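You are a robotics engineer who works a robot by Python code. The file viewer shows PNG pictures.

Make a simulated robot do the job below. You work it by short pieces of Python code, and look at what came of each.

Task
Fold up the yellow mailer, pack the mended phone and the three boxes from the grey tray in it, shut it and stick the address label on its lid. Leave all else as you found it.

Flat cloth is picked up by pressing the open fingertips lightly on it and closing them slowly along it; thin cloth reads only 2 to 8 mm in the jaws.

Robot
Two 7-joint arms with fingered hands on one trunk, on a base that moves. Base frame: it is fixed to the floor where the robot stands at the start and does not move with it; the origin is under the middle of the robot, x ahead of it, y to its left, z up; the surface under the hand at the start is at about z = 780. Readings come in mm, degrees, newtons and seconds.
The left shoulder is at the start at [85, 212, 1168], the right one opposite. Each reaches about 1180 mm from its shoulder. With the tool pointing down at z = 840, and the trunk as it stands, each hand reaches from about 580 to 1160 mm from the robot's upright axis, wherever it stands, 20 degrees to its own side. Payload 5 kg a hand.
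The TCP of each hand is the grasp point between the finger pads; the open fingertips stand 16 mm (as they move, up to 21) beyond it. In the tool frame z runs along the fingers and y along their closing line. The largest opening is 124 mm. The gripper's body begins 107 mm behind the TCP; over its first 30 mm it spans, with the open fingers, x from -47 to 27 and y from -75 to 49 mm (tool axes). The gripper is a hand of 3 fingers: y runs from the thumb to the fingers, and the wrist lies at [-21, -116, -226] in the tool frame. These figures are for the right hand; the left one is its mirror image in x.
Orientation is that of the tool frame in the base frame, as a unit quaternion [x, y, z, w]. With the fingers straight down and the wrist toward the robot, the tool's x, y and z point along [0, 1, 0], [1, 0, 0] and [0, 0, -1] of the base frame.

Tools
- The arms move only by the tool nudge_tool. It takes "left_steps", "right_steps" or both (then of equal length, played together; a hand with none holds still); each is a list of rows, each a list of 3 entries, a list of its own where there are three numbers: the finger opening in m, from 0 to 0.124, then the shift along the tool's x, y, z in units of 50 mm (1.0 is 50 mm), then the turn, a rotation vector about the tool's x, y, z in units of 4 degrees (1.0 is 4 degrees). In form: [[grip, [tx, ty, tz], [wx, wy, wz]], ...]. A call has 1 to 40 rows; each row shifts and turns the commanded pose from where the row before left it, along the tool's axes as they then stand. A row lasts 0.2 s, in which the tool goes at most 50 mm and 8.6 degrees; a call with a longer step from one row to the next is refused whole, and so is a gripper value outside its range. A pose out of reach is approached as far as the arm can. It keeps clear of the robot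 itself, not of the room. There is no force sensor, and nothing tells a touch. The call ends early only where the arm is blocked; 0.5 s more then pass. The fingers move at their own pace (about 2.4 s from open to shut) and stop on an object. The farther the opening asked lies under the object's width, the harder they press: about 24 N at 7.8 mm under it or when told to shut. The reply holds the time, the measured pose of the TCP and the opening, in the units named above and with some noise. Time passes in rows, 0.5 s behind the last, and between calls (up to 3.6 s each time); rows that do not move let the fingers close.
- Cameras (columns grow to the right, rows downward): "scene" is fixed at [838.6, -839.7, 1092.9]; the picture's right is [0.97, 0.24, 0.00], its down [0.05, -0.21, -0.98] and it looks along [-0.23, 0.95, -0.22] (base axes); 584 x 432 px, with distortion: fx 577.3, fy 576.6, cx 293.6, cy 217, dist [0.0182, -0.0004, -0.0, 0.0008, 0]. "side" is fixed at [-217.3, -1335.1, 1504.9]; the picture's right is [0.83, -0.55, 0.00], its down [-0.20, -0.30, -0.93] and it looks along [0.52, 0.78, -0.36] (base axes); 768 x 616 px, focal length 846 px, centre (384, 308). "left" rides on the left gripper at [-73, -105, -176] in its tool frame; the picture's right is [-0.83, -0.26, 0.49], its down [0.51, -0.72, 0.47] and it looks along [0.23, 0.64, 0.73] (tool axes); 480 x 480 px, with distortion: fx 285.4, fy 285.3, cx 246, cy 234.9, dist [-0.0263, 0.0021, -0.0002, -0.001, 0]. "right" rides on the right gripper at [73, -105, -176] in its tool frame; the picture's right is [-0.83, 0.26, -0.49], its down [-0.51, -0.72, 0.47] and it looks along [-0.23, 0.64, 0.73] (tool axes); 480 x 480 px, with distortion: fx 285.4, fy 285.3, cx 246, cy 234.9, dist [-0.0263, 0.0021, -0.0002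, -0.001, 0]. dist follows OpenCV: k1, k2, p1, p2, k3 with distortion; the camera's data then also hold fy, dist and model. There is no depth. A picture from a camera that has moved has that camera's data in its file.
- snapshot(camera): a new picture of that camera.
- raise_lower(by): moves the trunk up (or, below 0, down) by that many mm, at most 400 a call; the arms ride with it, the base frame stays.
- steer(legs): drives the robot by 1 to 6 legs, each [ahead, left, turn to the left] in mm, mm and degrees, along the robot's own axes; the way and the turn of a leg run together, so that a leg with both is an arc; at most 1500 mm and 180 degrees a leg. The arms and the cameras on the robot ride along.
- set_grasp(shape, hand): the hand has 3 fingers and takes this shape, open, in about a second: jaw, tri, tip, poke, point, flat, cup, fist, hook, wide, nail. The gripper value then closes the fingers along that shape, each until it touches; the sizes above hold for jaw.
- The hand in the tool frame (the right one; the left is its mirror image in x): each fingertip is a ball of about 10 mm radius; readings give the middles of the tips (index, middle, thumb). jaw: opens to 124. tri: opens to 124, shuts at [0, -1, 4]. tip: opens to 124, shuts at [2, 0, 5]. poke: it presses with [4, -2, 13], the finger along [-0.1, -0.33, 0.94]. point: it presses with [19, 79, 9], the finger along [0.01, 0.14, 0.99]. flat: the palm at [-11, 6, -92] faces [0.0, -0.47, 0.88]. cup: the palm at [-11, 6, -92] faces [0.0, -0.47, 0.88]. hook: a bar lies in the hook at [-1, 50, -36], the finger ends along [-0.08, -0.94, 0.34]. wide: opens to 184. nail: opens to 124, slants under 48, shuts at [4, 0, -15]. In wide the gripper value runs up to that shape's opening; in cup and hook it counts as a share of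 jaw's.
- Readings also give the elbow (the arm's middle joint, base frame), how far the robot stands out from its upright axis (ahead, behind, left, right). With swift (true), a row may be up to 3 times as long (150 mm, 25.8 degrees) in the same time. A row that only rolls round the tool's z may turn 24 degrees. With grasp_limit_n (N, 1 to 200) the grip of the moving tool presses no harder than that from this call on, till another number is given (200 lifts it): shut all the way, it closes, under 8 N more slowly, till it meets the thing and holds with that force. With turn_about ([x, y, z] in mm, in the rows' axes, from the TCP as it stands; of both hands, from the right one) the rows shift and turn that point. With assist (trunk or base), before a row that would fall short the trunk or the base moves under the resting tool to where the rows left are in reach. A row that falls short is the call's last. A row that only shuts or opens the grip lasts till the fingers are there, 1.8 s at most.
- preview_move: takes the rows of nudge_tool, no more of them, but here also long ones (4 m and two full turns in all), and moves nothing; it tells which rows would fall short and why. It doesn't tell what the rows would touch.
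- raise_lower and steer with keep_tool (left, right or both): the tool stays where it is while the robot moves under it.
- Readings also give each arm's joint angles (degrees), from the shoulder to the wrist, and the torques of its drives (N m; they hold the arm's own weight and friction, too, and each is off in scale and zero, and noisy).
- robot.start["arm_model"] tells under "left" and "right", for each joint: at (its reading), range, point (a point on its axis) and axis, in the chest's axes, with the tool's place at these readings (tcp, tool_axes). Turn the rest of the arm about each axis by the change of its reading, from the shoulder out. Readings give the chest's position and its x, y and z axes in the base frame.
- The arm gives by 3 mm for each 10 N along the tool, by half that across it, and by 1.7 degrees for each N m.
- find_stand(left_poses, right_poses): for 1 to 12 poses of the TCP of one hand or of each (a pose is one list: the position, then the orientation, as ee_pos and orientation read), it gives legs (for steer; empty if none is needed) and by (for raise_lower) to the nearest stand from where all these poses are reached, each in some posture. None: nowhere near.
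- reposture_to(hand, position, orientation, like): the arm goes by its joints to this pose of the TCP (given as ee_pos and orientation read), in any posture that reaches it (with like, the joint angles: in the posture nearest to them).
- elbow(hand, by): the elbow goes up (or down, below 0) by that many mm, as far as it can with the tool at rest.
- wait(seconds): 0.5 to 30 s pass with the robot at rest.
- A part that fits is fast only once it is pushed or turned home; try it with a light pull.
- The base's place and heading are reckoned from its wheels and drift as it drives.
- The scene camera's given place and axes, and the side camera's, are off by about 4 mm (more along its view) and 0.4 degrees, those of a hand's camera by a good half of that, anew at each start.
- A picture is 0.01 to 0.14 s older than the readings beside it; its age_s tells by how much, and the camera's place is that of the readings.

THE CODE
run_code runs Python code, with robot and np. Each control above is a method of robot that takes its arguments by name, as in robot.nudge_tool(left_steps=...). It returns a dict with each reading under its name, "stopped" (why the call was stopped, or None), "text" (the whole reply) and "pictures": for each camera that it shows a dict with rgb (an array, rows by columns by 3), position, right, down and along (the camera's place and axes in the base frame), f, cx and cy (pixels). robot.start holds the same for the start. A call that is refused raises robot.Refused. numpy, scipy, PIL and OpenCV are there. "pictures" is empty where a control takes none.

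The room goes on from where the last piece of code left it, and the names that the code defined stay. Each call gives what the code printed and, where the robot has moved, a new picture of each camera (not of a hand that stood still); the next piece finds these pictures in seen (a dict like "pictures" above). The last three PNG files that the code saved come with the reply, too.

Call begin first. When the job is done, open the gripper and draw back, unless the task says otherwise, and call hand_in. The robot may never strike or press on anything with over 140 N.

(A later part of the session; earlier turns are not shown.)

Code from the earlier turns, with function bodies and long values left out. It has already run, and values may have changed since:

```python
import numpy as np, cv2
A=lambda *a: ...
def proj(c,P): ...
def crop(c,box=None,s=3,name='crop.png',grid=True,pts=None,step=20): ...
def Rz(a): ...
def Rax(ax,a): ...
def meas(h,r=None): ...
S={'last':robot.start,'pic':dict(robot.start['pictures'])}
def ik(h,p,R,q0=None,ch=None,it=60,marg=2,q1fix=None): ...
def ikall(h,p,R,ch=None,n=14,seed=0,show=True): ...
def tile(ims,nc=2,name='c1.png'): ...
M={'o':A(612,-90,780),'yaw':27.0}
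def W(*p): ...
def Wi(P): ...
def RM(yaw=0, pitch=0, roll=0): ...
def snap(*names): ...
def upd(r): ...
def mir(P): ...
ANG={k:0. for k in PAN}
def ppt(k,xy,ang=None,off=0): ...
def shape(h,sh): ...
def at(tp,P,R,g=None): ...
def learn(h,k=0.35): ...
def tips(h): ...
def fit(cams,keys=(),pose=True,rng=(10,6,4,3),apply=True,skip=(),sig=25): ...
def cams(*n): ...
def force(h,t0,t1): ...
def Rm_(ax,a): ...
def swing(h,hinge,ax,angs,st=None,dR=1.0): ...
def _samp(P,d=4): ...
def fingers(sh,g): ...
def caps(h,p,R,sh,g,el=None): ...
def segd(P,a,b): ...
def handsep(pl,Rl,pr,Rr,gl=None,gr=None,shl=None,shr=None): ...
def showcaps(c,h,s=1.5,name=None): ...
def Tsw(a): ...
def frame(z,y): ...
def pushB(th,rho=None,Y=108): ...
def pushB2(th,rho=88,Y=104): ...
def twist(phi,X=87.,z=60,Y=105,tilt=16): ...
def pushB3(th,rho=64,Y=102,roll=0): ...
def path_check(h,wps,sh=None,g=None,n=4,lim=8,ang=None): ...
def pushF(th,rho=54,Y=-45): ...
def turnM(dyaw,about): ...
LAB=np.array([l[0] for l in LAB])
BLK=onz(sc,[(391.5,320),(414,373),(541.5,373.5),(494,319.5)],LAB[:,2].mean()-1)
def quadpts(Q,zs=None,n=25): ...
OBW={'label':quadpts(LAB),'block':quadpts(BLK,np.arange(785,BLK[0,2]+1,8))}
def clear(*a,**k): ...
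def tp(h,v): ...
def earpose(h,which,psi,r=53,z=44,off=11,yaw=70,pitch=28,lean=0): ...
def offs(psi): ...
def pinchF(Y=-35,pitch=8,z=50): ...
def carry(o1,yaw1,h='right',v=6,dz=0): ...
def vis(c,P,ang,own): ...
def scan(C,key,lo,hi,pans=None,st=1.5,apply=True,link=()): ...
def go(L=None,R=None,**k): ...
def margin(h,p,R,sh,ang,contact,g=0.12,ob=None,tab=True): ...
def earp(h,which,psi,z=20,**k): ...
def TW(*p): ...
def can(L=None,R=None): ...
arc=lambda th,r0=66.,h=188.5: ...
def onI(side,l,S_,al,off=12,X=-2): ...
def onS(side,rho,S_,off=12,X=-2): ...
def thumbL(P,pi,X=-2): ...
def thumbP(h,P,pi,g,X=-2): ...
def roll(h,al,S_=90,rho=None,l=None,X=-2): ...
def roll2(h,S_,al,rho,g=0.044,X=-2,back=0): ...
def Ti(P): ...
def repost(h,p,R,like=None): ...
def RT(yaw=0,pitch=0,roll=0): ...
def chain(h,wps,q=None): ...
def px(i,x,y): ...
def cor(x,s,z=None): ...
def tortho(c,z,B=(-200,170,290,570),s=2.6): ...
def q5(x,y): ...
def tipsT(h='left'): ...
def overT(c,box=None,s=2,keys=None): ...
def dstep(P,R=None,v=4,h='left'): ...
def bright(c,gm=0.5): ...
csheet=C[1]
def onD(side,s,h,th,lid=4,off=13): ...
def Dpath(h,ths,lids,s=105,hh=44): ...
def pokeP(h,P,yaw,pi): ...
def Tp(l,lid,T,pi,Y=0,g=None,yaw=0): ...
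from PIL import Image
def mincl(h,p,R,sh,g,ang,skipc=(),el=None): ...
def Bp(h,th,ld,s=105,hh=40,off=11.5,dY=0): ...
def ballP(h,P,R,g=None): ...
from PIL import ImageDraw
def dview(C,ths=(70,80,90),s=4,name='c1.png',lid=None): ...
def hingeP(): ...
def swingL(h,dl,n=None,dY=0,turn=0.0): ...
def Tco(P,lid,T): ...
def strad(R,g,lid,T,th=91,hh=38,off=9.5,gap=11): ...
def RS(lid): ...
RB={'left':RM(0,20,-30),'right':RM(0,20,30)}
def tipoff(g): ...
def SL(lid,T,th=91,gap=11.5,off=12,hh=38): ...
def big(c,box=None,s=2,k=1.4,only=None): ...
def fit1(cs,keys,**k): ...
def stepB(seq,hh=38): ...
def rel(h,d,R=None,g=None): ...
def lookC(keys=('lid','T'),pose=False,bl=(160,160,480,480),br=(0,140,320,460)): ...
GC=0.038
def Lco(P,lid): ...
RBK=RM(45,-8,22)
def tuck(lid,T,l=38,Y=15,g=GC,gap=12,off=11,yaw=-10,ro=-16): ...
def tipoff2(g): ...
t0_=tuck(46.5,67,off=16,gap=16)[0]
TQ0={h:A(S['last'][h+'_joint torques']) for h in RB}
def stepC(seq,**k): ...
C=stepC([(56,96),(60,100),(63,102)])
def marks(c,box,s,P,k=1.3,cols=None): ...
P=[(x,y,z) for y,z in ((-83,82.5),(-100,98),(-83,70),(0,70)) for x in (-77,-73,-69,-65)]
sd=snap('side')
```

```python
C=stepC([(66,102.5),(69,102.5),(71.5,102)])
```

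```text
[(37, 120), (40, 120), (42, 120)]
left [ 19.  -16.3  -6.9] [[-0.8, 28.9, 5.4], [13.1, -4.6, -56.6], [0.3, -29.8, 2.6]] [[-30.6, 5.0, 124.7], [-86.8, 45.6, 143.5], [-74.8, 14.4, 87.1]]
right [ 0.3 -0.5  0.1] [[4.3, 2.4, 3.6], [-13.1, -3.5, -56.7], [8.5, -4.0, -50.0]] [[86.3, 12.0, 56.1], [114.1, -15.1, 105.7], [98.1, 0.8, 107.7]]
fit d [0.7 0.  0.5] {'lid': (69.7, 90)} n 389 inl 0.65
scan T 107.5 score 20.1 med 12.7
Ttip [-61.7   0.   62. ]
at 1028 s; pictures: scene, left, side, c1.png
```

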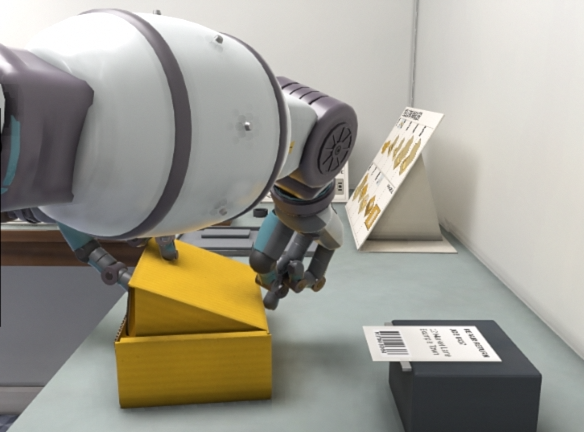

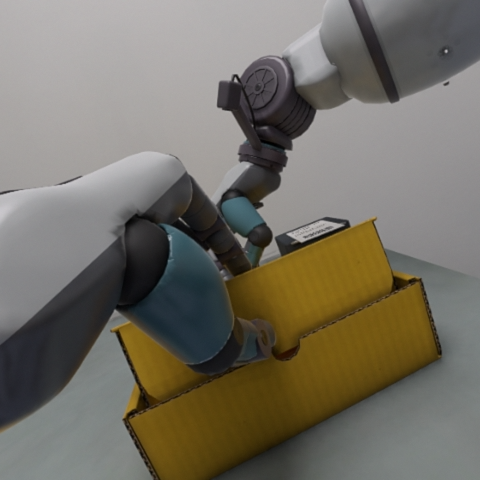

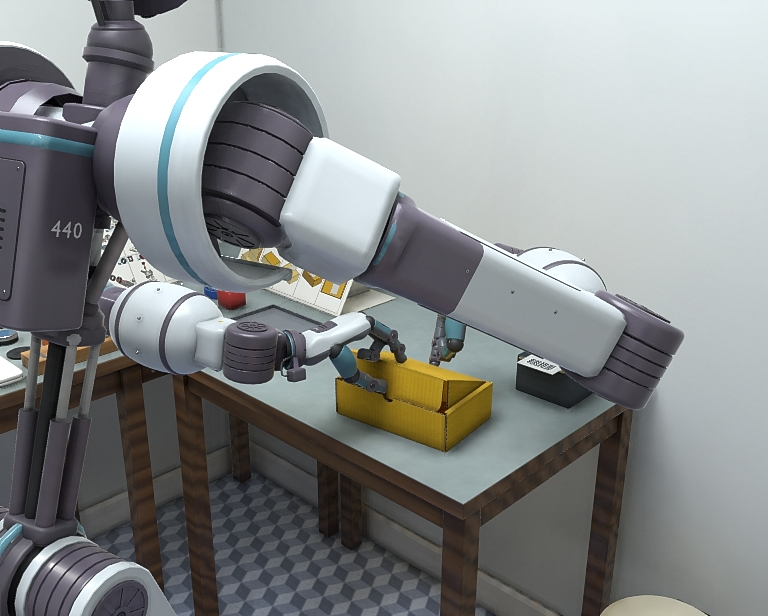

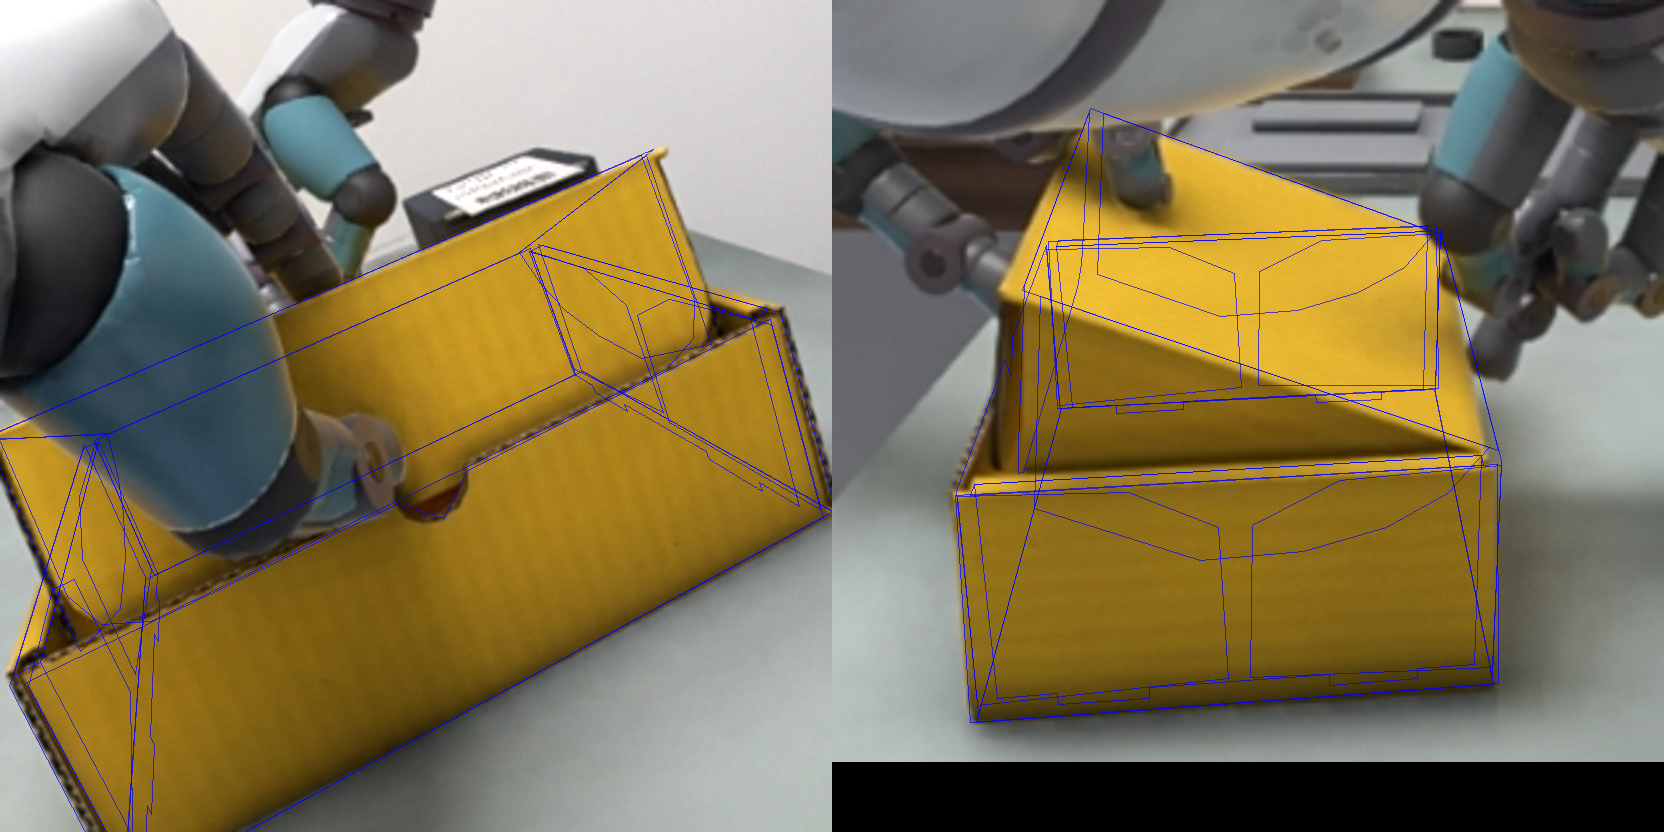

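```python
ANG['T']=102
tt,ti=tipoff2(GC); p,R,_=S['left']; Pi=Wi(p+R@ti); print(Pi,Lco(Pi,69.7),Lco(Pi,71.5))
def lidP(lid,pi,u=120,Y=4,gap=12,yaw=-10,ro=-16):
    return at(ti,ppt('lid',(143.+u,Y),dict(ANG,lid=lid),-gap),RM(yaw,pi,ro),GC)
SEQ=[(73.5,40),(76,34),(79,27),(82,20),(85,13),(88,7),(91,3),(93,2)]
for l,pi in SEQ:
    w=lidP(l,pi); q,e,el=ik('left',w[0],w[1]); print(l,pi,'thumb',Wi(w[0]+w[1]@tt).round(0),'ix',Wi(w[0]+w[1]@ti).round(0),mincl('left',w[0],w[1],'tip',GC,dict(lid=l-1.5,T=102-(l-71.5)*.6),('ix2',),el),q.round(0),handsep(w[0],w[1],*S['right'][:2],GC,0,'tip','poke'))
```

```text
[-31.7   5.8 124.3] (np.float64(121.27485826108753), np.float64(7.974319938070318)) (np.float64(120.96453699699424), np.float64(11.779720447628902))
73.5 40 thumb [-77.  14.  83.] ix [-33.   4. 120.] (np.float64(0.4325156097439855), 'th2-T') [ 58.  38. -91. 125. -38. -61.  99.] (86, 'ix2', 'th0')
76 34 thumb [-83.  14.  84.] ix [-35.   4. 116.] (np.float64(3.443578264890604), 'th2-F') [ 60.  37. -91. 126. -29. -62.  96.] (89, 'ix2', 'th0')
79 27 thumb [-88.  15.  84.] ix [-37.   4. 110.] (np.float64(6.695314525491064), 'th2-F') [ 63.  37. -90. 127. -18. -64.  93.] (89, 'ix1', 'th0')
82 20 thumb [-93.  15.  85.] ix [-39.   4. 104.] (np.float64(10.274099157753604), 'th2-F') [ 66.  37. -90. 128.  -7. -65.  90.] (88, 'ix1', 'th0')
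85 13 thumb [-97.  16.  85.] ix [-40.   4.  97.] (np.float64(13.395282362261455), 'th2-F') [ 68.  36. -89. 127.   4. -67.  89.] (83, 'palm', 'cam')
88 7 thumb [-99.  16.  85.] ix [-42.   4.  91.] (np.float64(15.071388670712832), 'th2-F') [ 71.  35. -89. 126.  13. -68.  87.] (78, 'palm', 'cam')
91 3 thumb [-100.   16.   83.] ix [-43.   4.  85.] (np.float64(14.956377724738019), 'th2-F') [ 72.  34. -89. 125.  18. -68.  86.] (77, 'palm', 'cam')
93 2 thumb [-100.   16.   80.] ix [-43.   4.  81.] (np.float64(14.009567304839184), 'th2-F') [ 72.  34. -89. 124.  19. -68.  86.] (79, 'ix0', 'th0')
at 1028 s; pictures: none, as the robot has not moved
```

```python
go(L=[lidP(l,pi) for l,pi in SEQ[:5]],v=4,w=3,quiet=True)
for h in RB: print(h,force(h,TQ0[h],A(S['last'][h+'_joint torques'])),S['last'][h+'_fingertips'],tips(h).round(1).tolist())
def lookD():
    C=cams(); tile([crop(C[1],(120,160,440,480),2.6,None,False),crop(C[0],(80,200,320,420),832/240,None,False)],2,'c1.png'); return C
C=lookD()
```

```text
left [10.9 -6.9 -5.1] [[-0.8, 28.9, 5.4], [13.1, -3.8, -57.6], [0.2, -29.5, 3.8]] [[-40.0, 3.9, 96.9], [-79.0, 41.9, 144.5], [-96.0, 15.1, 84.6]]
right [ 0.3 -0.5  0. ] [[4.3, 2.4, 3.6], [-13.1, -3.5, -56.7], [8.5, -4.0, -50.0]] [[86.0, 11.4, 55.8], [113.6, -15.9, 105.4], [97.8, 0.2, 107.4]]
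at 1030 s; pictures: scene, left, side, c1.png
```

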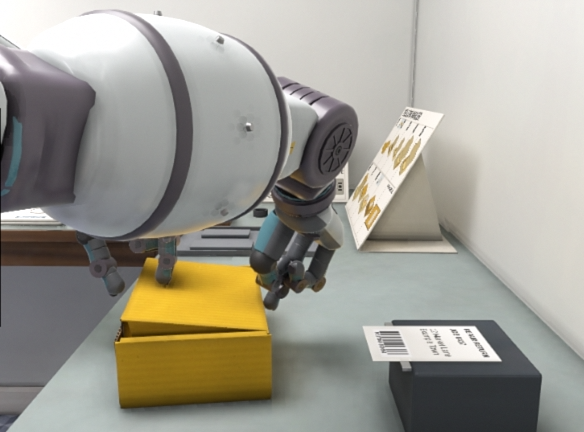

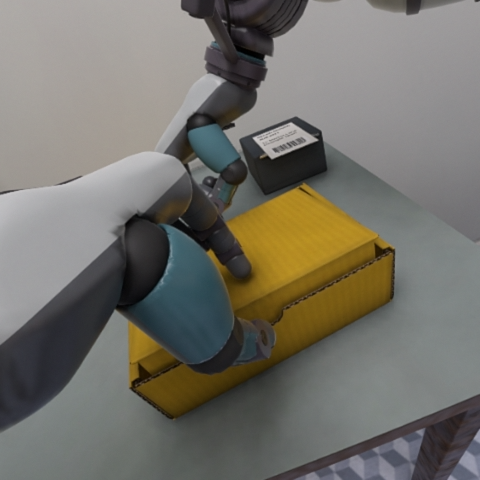

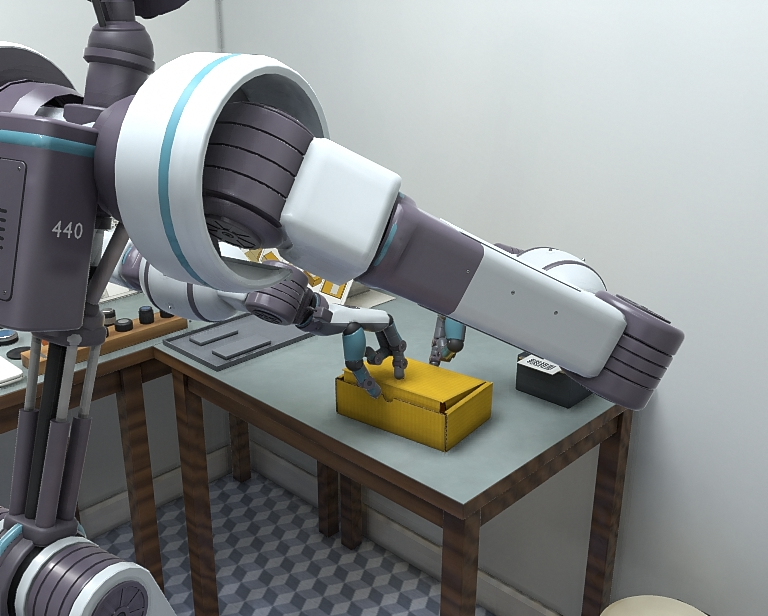

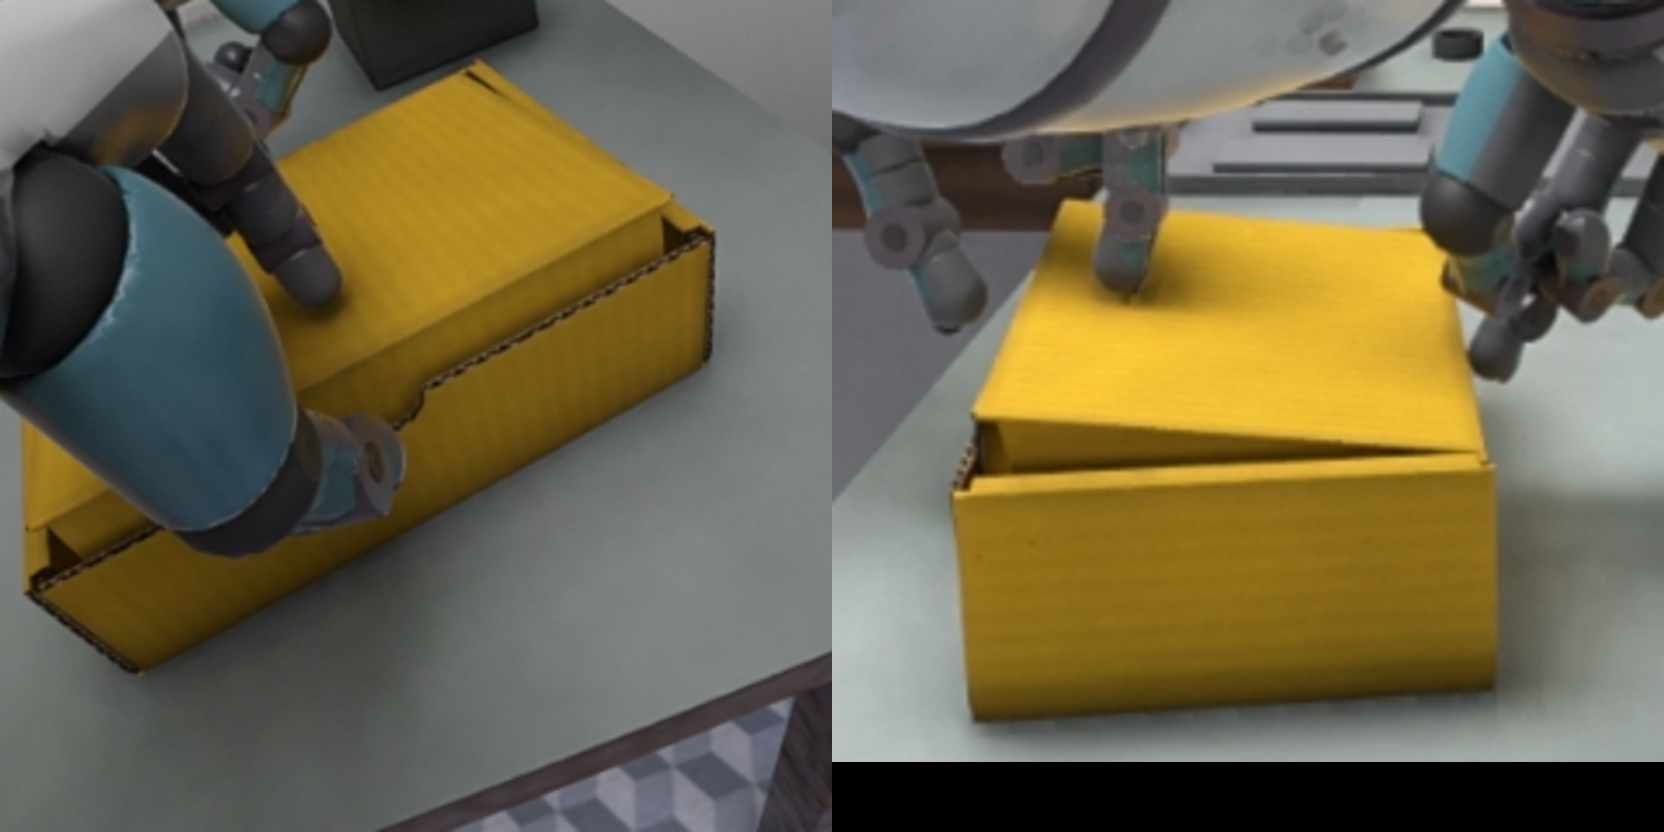

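```python
for l,pi in ((88,8),(90,5),(91.5,4)):
    t0=A(S['last']['left_joint torques'])
    go(L=lidP(l,pi),v=3,w=3,quiet=True); p,_=meas('left')
    print(l,force('left',t0,A(S['last']['left_joint torques'])),'err',Wi(p)-Wi(S['left'][0]),S['last']['left_fingertips'][0],tips('left')[0])
C=lookD()
```

```text
88 [-2.   1.3  0.8] err [ 0.5 -0.4  0.9] [-0.9, 27.2, 4.9] [-42.5   4.1  92.3]
90 [-3.3  2.3  0.9] err [-0.4  0.6 -0.5] [-1.7, 27.1, 5.2] [-44.4   4.1  86.7]
91.5 [-0.7 -0.2  1.2] err [-0.1  1.  -0. ] [-1.2, 28.6, 4.7] [-42.9   5.   84.6]
at 1033 s; pictures: scene, left, side, c1.png
```

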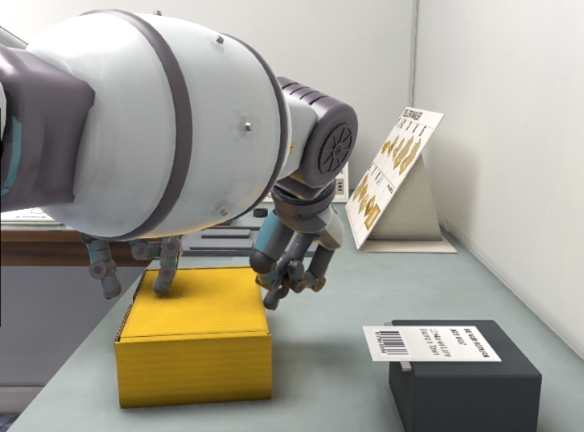

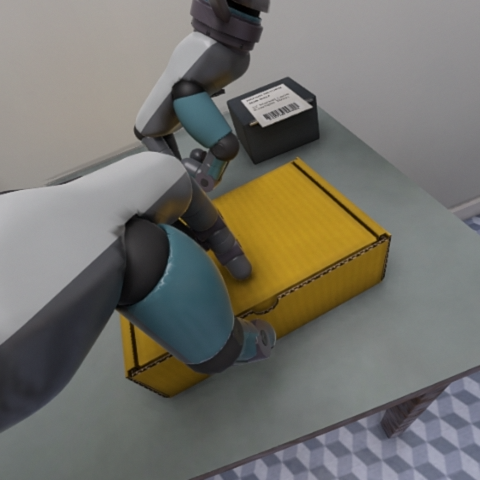

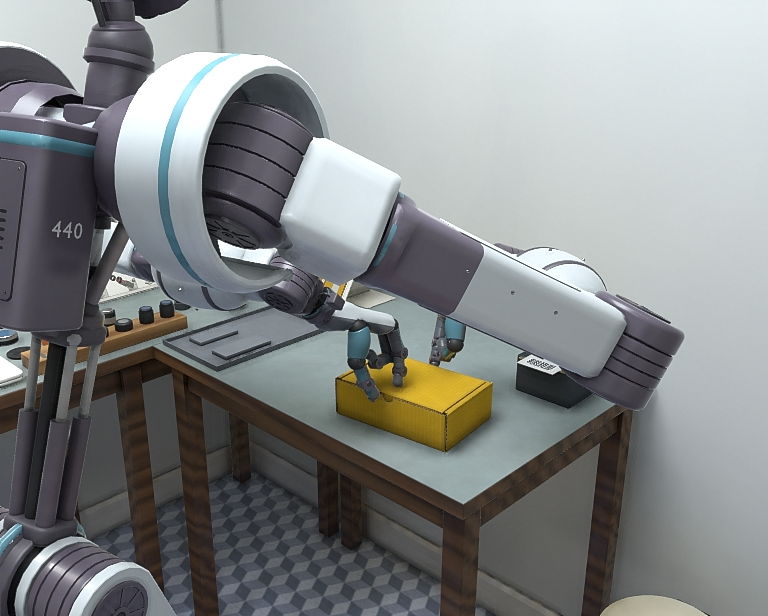

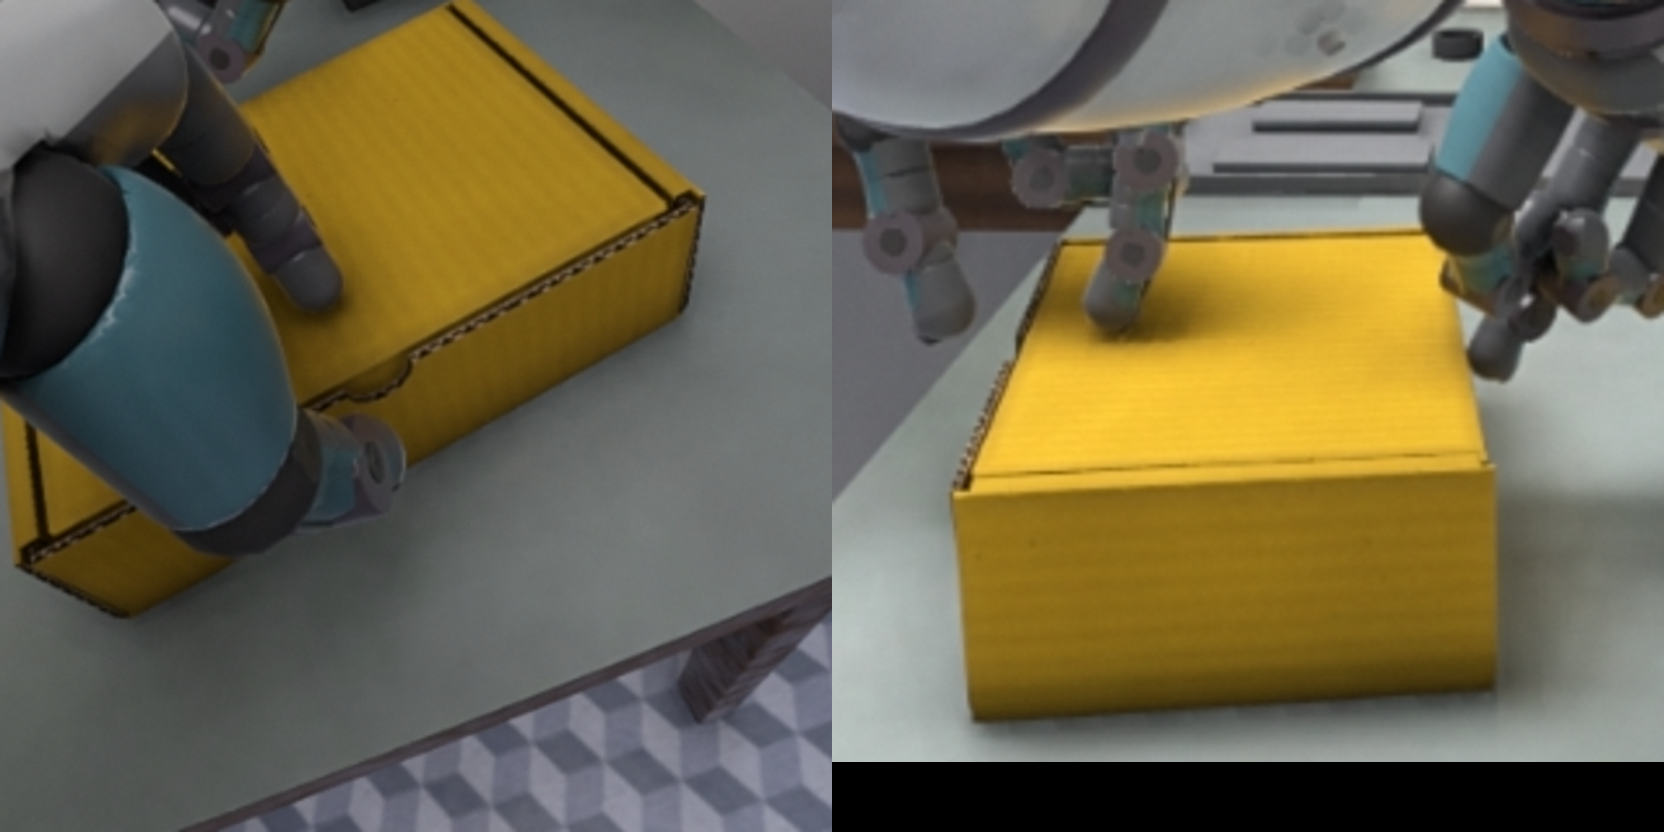

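```python
for l,pi in ((92.3,4),(93,4)):
    t0=A(S['last']['left_joint torques'])
    go(L=lidP(l,pi),v=2,w=3,quiet=True); p,_=meas('left')
    print(l,force('left',t0,A(S['last']['left_joint torques'])),'err',Wi(p)-Wi(S['left'][0]),S['last']['left_fingertips'][0],tips('left')[0])
upd(robot.wait(seconds=2.0)); c_pressed=snap('scene')
go(L=rel('left',(0,0,8)),R=rel('right',(8,0,0)),v=3,quiet=True)
go(L=rel('left',(0,20,50)),R=rel('right',(15,-10,60)),v=15,quiet=True)
upd(robot.wait(seconds=2.0))
C=cams(); tile([crop(c_pressed,(100,250,290,420),4.3,None,False),crop(C[0],(100,250,290,420),4.3,None,False)],2,'c1.png')
```

```text
92.3 [-1.6  1.2  1.8] err [-0.1 -0.3  0.4] [-0.8, 28.9, 5.1] [-42.7   3.9  82.9]
93 [ 1.3 -1.1 -1.9] err [ 1.4 -0.7 -0.1] [-0.8, 28.9, 5.1] [-41.4   3.4  80.9]
at 1040 s; pictures: scene, right, left, side, c1.png
```

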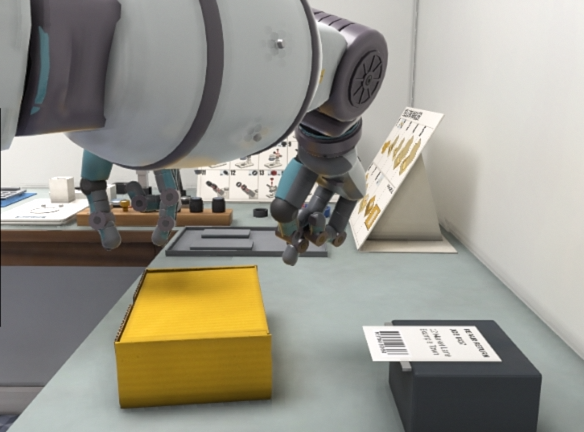

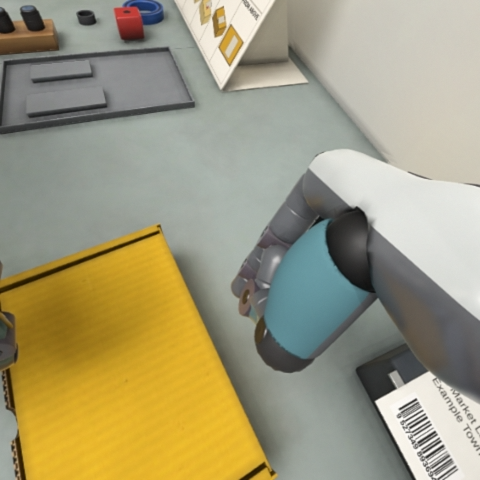

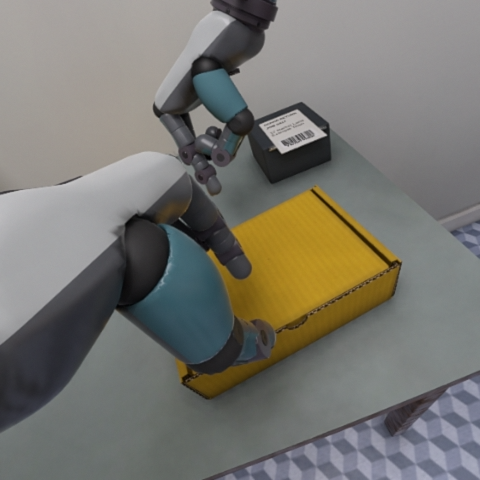

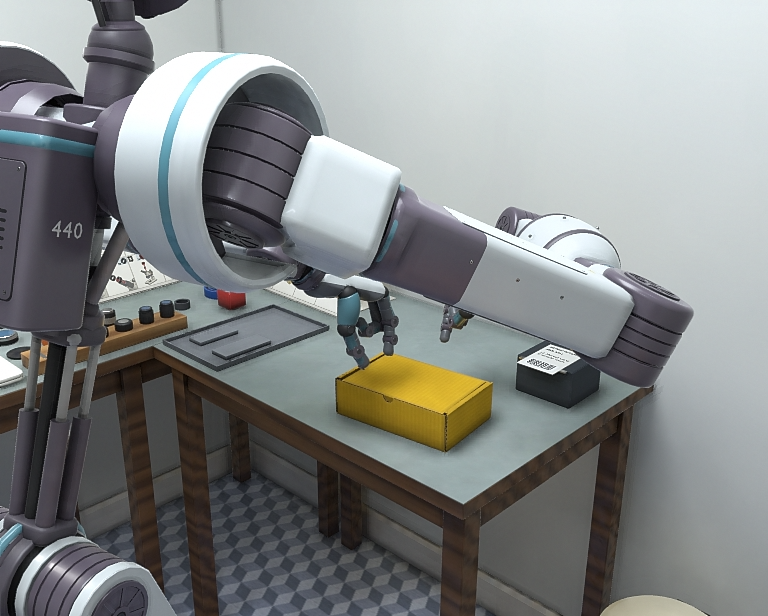

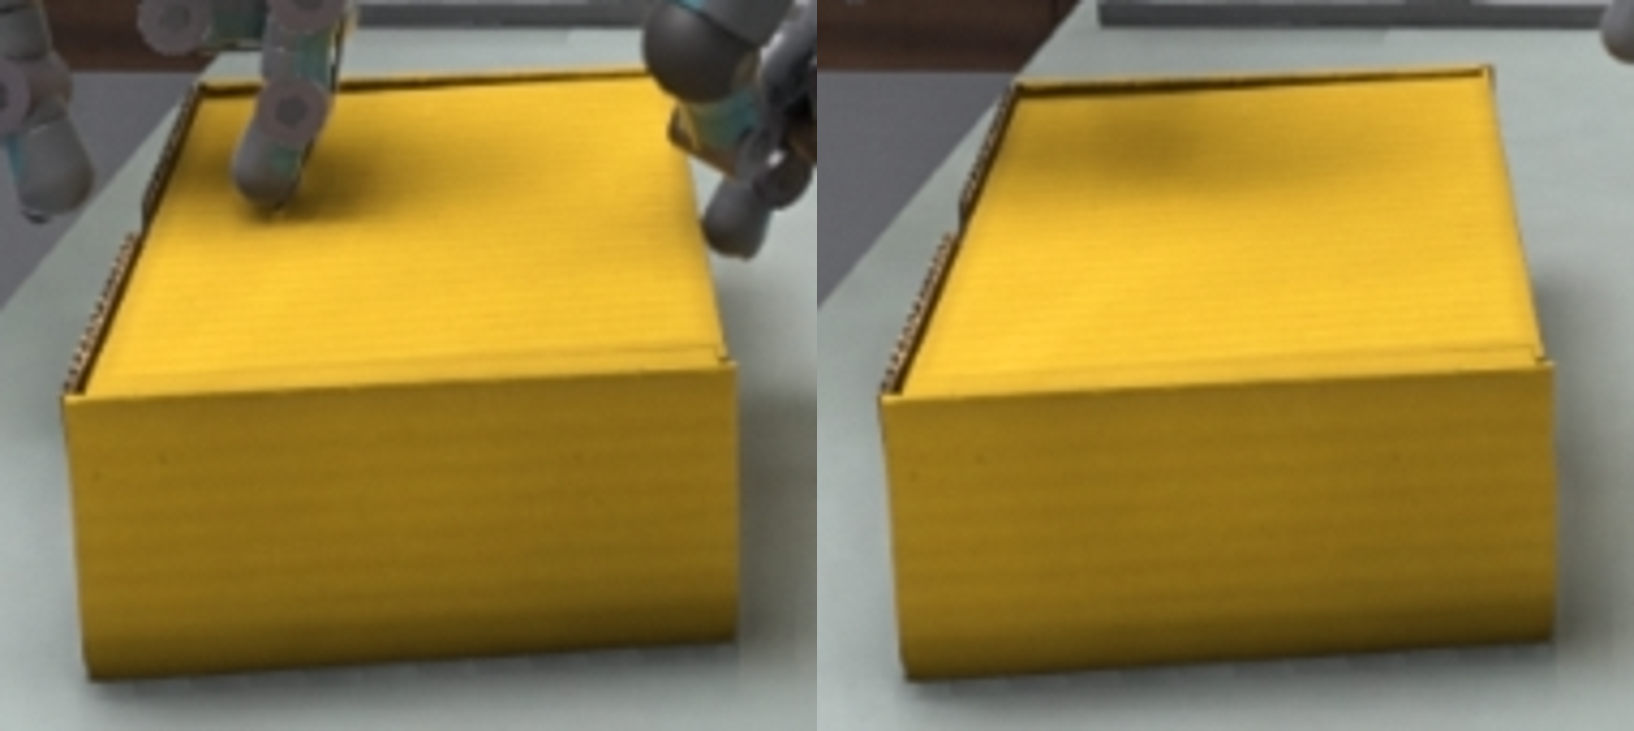

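```python
ANG.update(lid=93,T=88,DL=90,DR=90,B=88.5); fit(C,[],skip=('sL','IL','sR','IR','DL','DR','T','eFL','eFR','eBL','eBR')); print(M)
print(LAB,BLK)
def RW(head,tilt=0,roll=0):
    # thumb up, fingers below; tool z along world heading, tilted down by tilt
    c,s=np.cos(np.radians(head)),np.sin(np.radians(head)); R=np.array([[s,0,c],[-c,0,s],[0,-1,0]],float)
    return Rax([-s,c,0],tilt)@R@Rz(roll)
print(RW(13.9,15).round(2),np.linalg.det(RW(13.9,15)))
G0=A(786,-310.4,855)
for nm,p,R in (('pick',G0,RW(13.9)),('place',W(-42,-18,100),RW(M['yaw'],16))):
    print(nm); ikall('right',p,R)
seq=[(W(110,-60,230),RM(50,-10,15)),(W(130,-110,240),RM(90,-25,0)),(W(130,-130,230),RM(135,-50,0)),(W(120,-145,190),RM(172,-70,0)),(G0+A(-50,-12,70),RW(13.9,10))]
chain('right',seq,A(S['last']['right_joint angles']))
print(csheet['rgb'].shape); crop(csheet,None,2,'c1.png',False)
```

```text
fit d [ 1.2  1.3 -1.3] {} n 453 inl 0.89
{'o': array([ 577.4, -224.6,  780. ]), 'yaw': np.float64(20.67716165298238)}
[[ 776.8 -273.7  854.9]
 [ 795.3 -347.1  854.5]
 [ 906.6 -320.1  855.2]
 [ 886.8 -245.8  855.4]] [[ 804.2 -249.   854. ]
 [ 831.5 -359.7  854. ]
 [ 936.3 -333.3  854. ]
 [ 907.9 -220.7  854. ]]
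[[ 0.2 -0.2  0.9]
 [-1.  -0.1  0.2]
 [ 0.  -1.  -0.3]] 1.0
pick
  q [  19.   -3.    3.  109.  -12.  -58. -169.] elb [ 173. -518.  848.]
  q [  39.   43.  -47.  109.   -5.  -67. -109.] elb [ 417. -762.  992.]
  q [ 73.  52. -93. 109.   1. -68. -81.] elb [ 537. -752. 1141.]
place
  q [   6.   -2.  -18.  133.  -18.  -87. -163.] elb [  70. -563.  851.]
  q [  31.   35.  -50.  133.   -1.  -95. -117.] elb [ 356. -728.  933.]
  q [ 66.  45. -89. 133.  12. -92. -86.] elb [ 525. -713. 1087.]
 tcpT [  85. -133.  230.] q [ 79.  52. -61.  99.  87. -71.   3.] 0 elb [ 561. -738. 1186.] wristT [ 112. -240.  460.]
 tcpT [ 112. -180.  240.] q [ 88.  46. -68.  94.  84. -89. -39.] 0 elb [ 589. -687. 1218.] wristT [ 134. -186.  494.]
 tcpT [ 115. -199.  230.] q [ 93.  46. -80. 105.  67. -96. -71.] 0 elb [ 595. -678. 1237.] wristT [  49. -124.  464.]
 tcpT [ 107. -216.  190.] q [ 89.  57. -90. 122.  39. -78. -93.] 0 elb [ 558. -772. 1230.] wristT [ -65. -196.  376.]
 tcpT [ 102. -219.  145.] q [ 82.  57. -94. 122.  20. -75. -86.] 0 elb [ 547. -776. 1198.] wristT [-101. -204.  298.]
(480, 480, 3)
at 1040 s; pictures: c1.png
```

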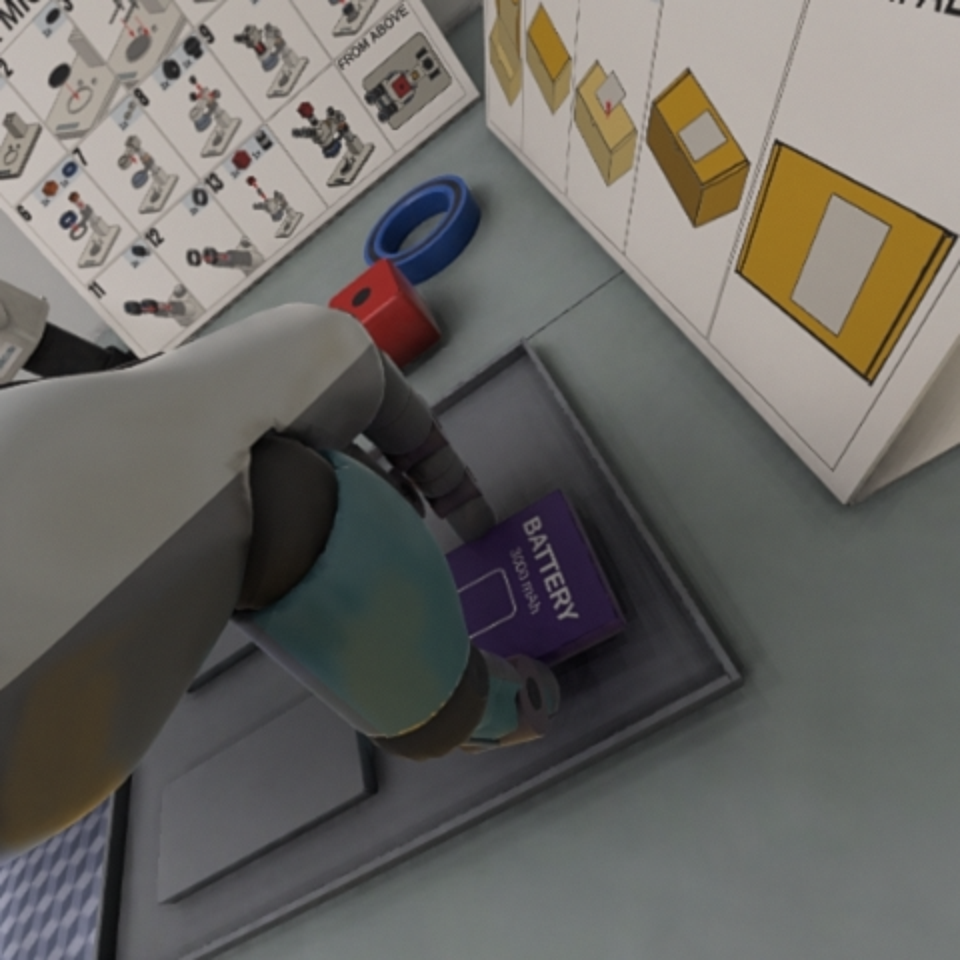

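```python
import cv2
Hm=cv2.getPerspectiveTransform(np.float32([(777,142),(957,236),(871,382),(737,271)]),np.float32([(76,117),(76,-117),(-76,-117),(-76,117)]))
print(cv2.perspectiveTransform(np.float32([[(834,193),(889,226),(838,336),(792,298)]]),Hm).round(0))
wl=[(W(-50,110,190),RM(-25,10,-12)),(W(-40,230,200),RM(-35,15,-5))]
path_check('left',wl,lim=20); 
go(L=wl,v=25,w=5)
go(R=seq[0],v=20,w=5,quiet=True)
shape('right','jaw'); upd(robot.wait(seconds=1.0)); print(S['last']['right_fingertips'])
s2=[(w[0],w[1],0.02) for w in seq[1:]]
path_check('right',s2,lim=25); print(can(R=s2))
```

```text
[[[ 59.  17.]
  [ 58. -56.]
  [-59. -59.]
  [-58.  17.]]]
left p [-39.9 230.7 201.2] err [0.1 0.7 1.2] rot [-0.2 -0.1 -0. ] g 37.5 tips [[-19.0, 213.0, 204.0], [-45.0, 256.0, 254.0], [-63.0, 246.0, 190.0]] elb [-412.  711.  472.] q [ 89.  66. -93. 129.  44. -32.  42.]
[[7.3, 69.1, 4.5], [-15.7, 71.9, 5.2], [-0.2, -72.3, 2.2]]
   right [ 114. -148.  145.] md0-SR:20 md1-SR:21 
True
at 1048 s; pictures: scene, right, left, side
```

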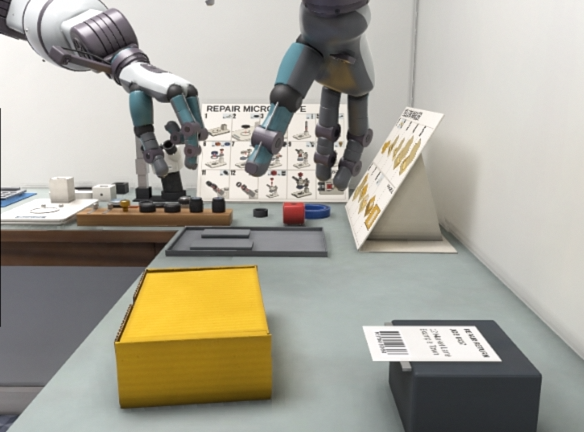

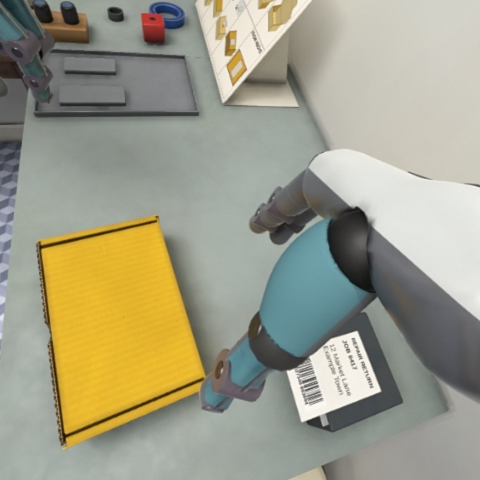

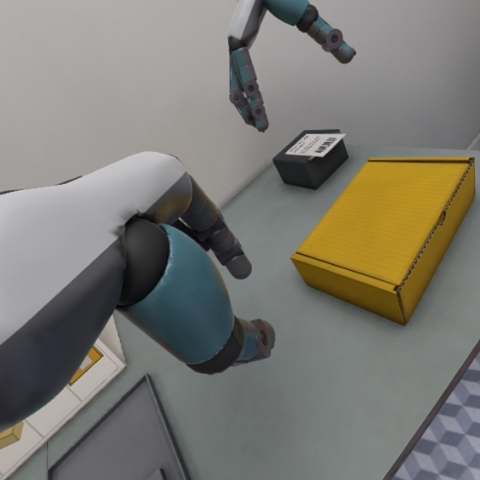

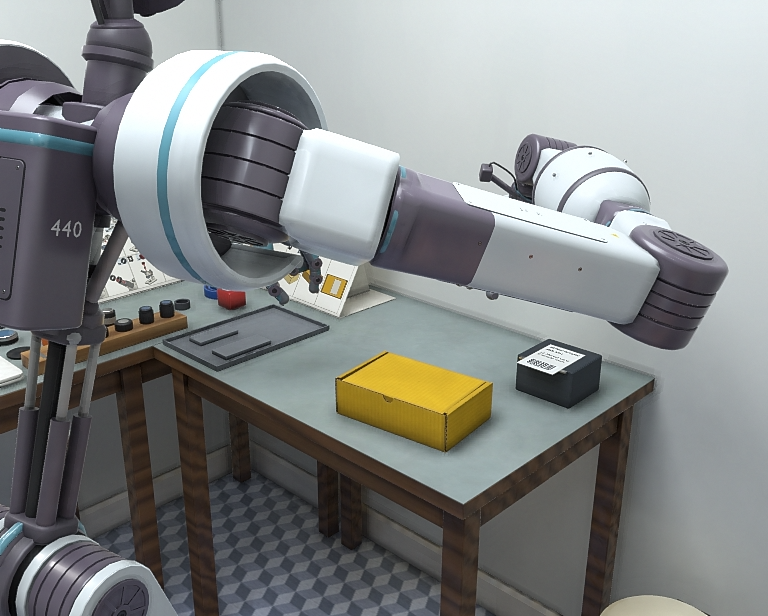

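```python
go(R=(None,None,0.02),quiet=True); upd(robot.wait(seconds=1.0)); print(S['last']['right_grip_width'])
go(R=s2[:-1]+[(G0+A(-35,-9,80),RW(13.9,10),0.02)],v=20,w=6); learn('right')
print(S['last']['right_fingertips'])
C=cams()
Lm=[Wi(p) for p in LAB]
tile([marks(C[2],(120,220,380,480),3.2,Lm,1.0),marks(C[0],(340,220,560,430),3.8,Lm,1.0)],2,'c1.png')
```

```text
21.6
right p [ 128.1 -150.9  156.8] err [-0.8 -0.9  1.8] rot [-0.2  0.   0.5] g 21.6 tips [[128.0, -160.0, 136.0], [132.0, -135.0, 136.0], [135.0, -152.0, 177.0]] elb [-223. -506.  427.] q [ 84.  57. -94. 121.  21. -73. -88.]
[[8.8, 20.1, 4.8], [-16.2, 19.8, 5.4], [0.1, -20.9, 3.0]]
at 1060 s; pictures: scene, right, side, c1.png
```

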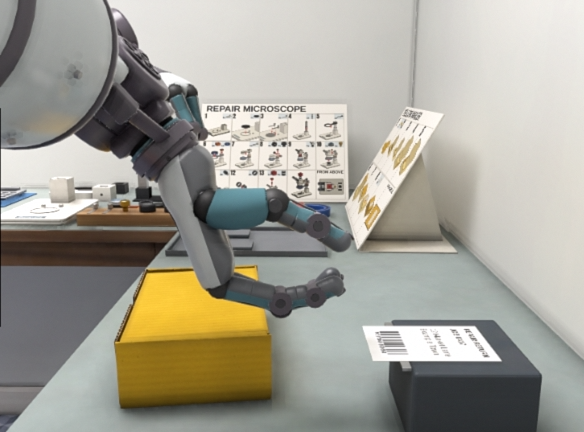

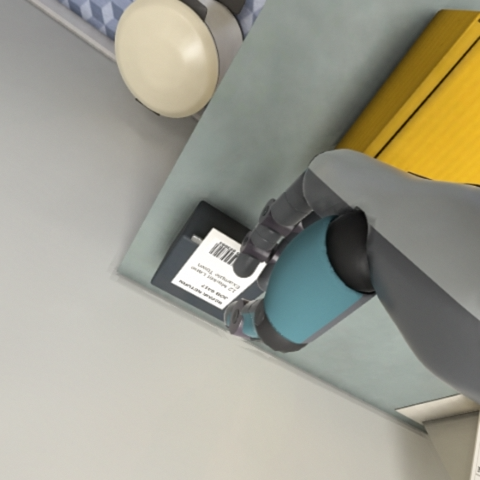

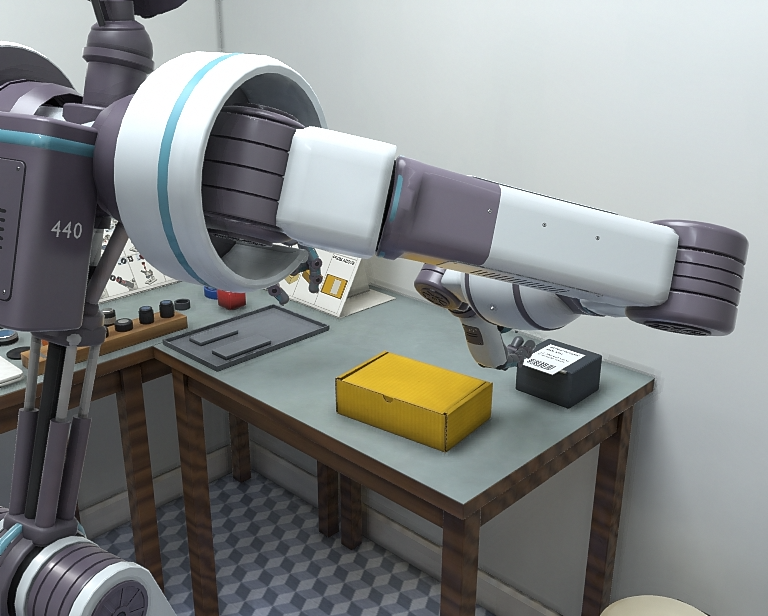

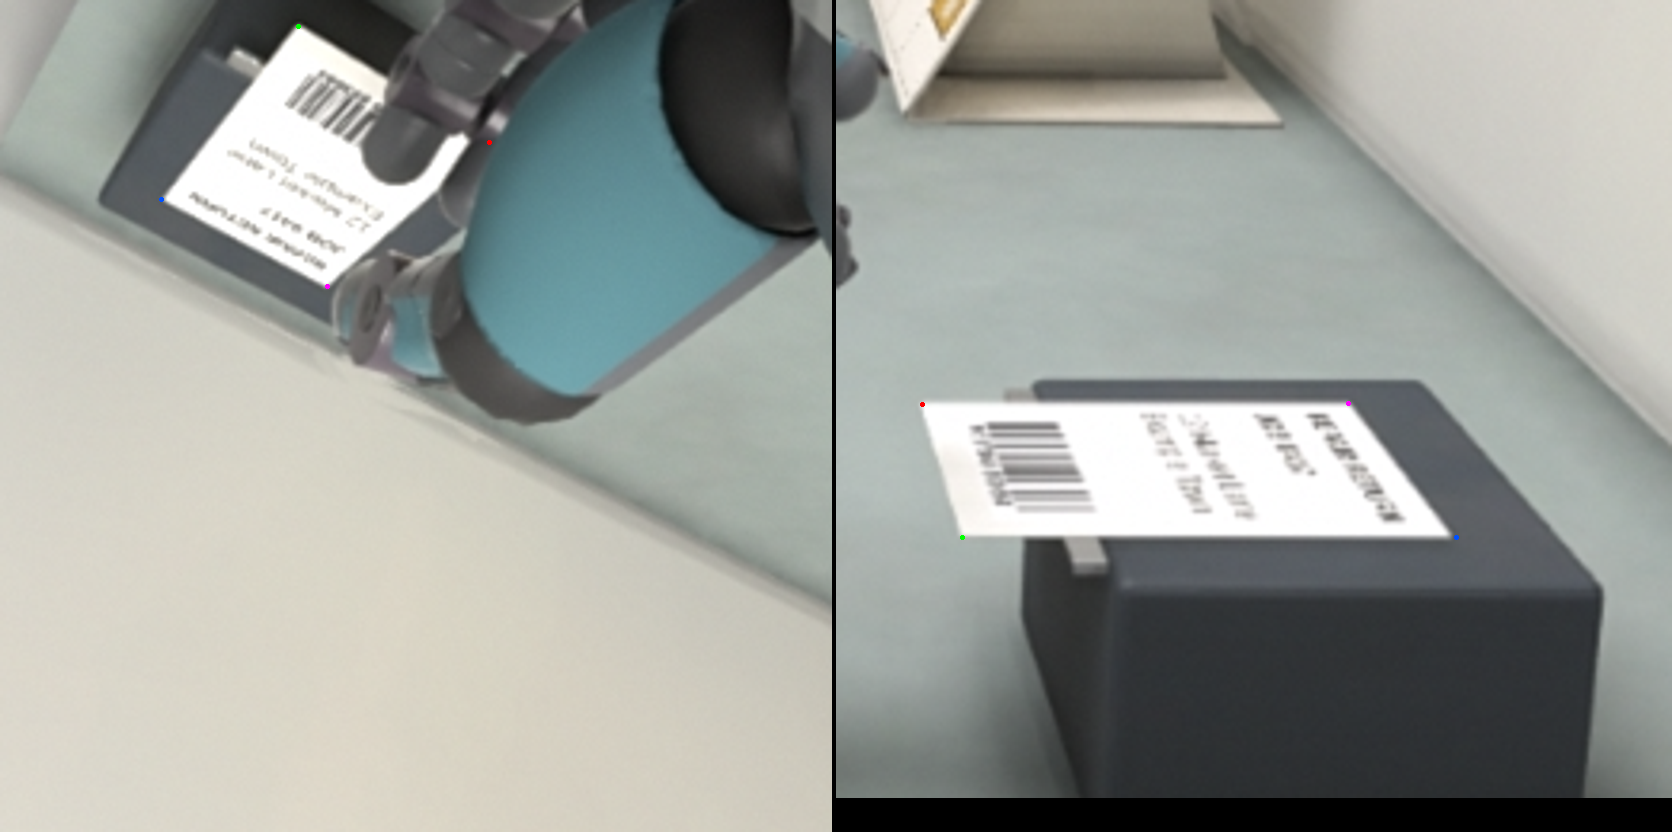

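```python
LH=13.9; ld=A(np.cos(np.radians(LH)),np.sin(np.radians(LH)),0); lr=A(ld[1],-ld[0],0)
RG=RW(LH+10,0)
def Gp(d,r=10,dz=0): return G0+ld*d+lr*r+A(0,0,dz-0.4)
print({k:(v.min(0),v.max(0)) for k,v in OBW.items()})
for d in (-24,-10,7.5):
    p=Gp(d); q,e,el=ik('right',p,RG); print(d,Wi(p),q.round(0)); clear('right',p,RG,'jaw',0.016,None,el,25)
```

```text
{'label': (array([ 776.8, -347.1,  854.5]), array([ 906.6, -245.8,  855.4])), 'block': (array([ 804.2, -359.7,  785. ]), array([ 936.3, -220.7,  849. ])), 'tray': (array([306.9, 136.2, 797. ]), array([660.7, 427.4, 808. ])), 'sheet': (array([627.1, 253.5, 780. ]), array([ 828.1,  641.6, 1050. ]))}
-24 [ 139.8 -161.    74.6] [ 75.  58. -98. 113.  -2. -58. -83.]
right [ 140. -161.   75.] palm-table:13 palm-sR:7 th2-label:15 ix0-table:21 ix2-label:14 md0-SR:20 md1-table:14 md2-label:17 
-10 [ 153.7 -162.7   74.6] [ 76.  58. -97. 112.  -1. -57. -83.]
right [ 154. -163.   75.] palm-table:13 palm-SR:9 th2-label:7 ix0-table:21 ix1-label:24 ix2-label:6 md0-SR:22 md1-table:14 md2-label:7 
7.5 [ 171.1 -164.7   74.6] [ 76.  57. -97. 109.  -0. -55. -84.]
right [ 171. -165.   75.] palm-table:13 palm-SR:11 th1-label:17 th2-label:5 ix0-table:21 ix1-label:15 ix2-label:6 md0-SR:25 md1-label:20 md2-label:5
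at 1060 s; pictures: none, as the robot has not moved
```

```python
RG=RW(LH+12,8)
for d in (-24,7.5):
    p=Gp(d); q,e,el=ik('right',p,RG); clear('right',p,RG,'jaw',0.016,None,el,25)
wr=[(Gp(-26,12,70),RG,0.018),(Gp(-26,10,25),RG),(Gp(-24,10,0.5),RG)]
path_check('right',wr,lim=12)
go(R=wr,v=10,w=4); learn('right')
C=cams(); print(tips('right'),Wi(G0))
tile([marks(C[2],(140,160,340,360),4.1,Lm,1.0),marks(C[0],(250,240,460,430),4,Lm,1.0),marks(C[1],(240,80,400,240),5,Lm,1.5)],2,'c1.png')
```

```text
right [ 140. -161.   75.] palm-sR:12 th2-label:13 ix2-label:16 md0-SR:22 md1-table:20 md2-label:19 
right [ 171. -165.   75.] palm-SR:16 th1-label:18 th2-label:5 ix1-label:14 ix2-label:7 md0-table:19 md1-label:19 md2-label:5 
   right [ 138. -161.   93.] ix2-label:11 
   right [ 139. -161.   87.] ix2-label:11 
right p [ 140.  -160.6   74.1] err [ 0.2  0.4 -1. ] rot [-0.1 -0.   0.4] g 16.6 tips [[143.0, -169.0, 55.0], [141.0, -146.0, 56.0], [148.0, -160.0, 94.0]] elb [-250. -520.  404.] q [ 77.  60. -96. 114.  11. -55. -93.]
[[ 143.1 -168.9   55.3]
 [ 140.8 -146.    55.6]
 [ 147.5 -160.1   93.6]] [ 164.8 -153.9   75. ]
at 1063 s; pictures: scene, right, side, c1.png
```

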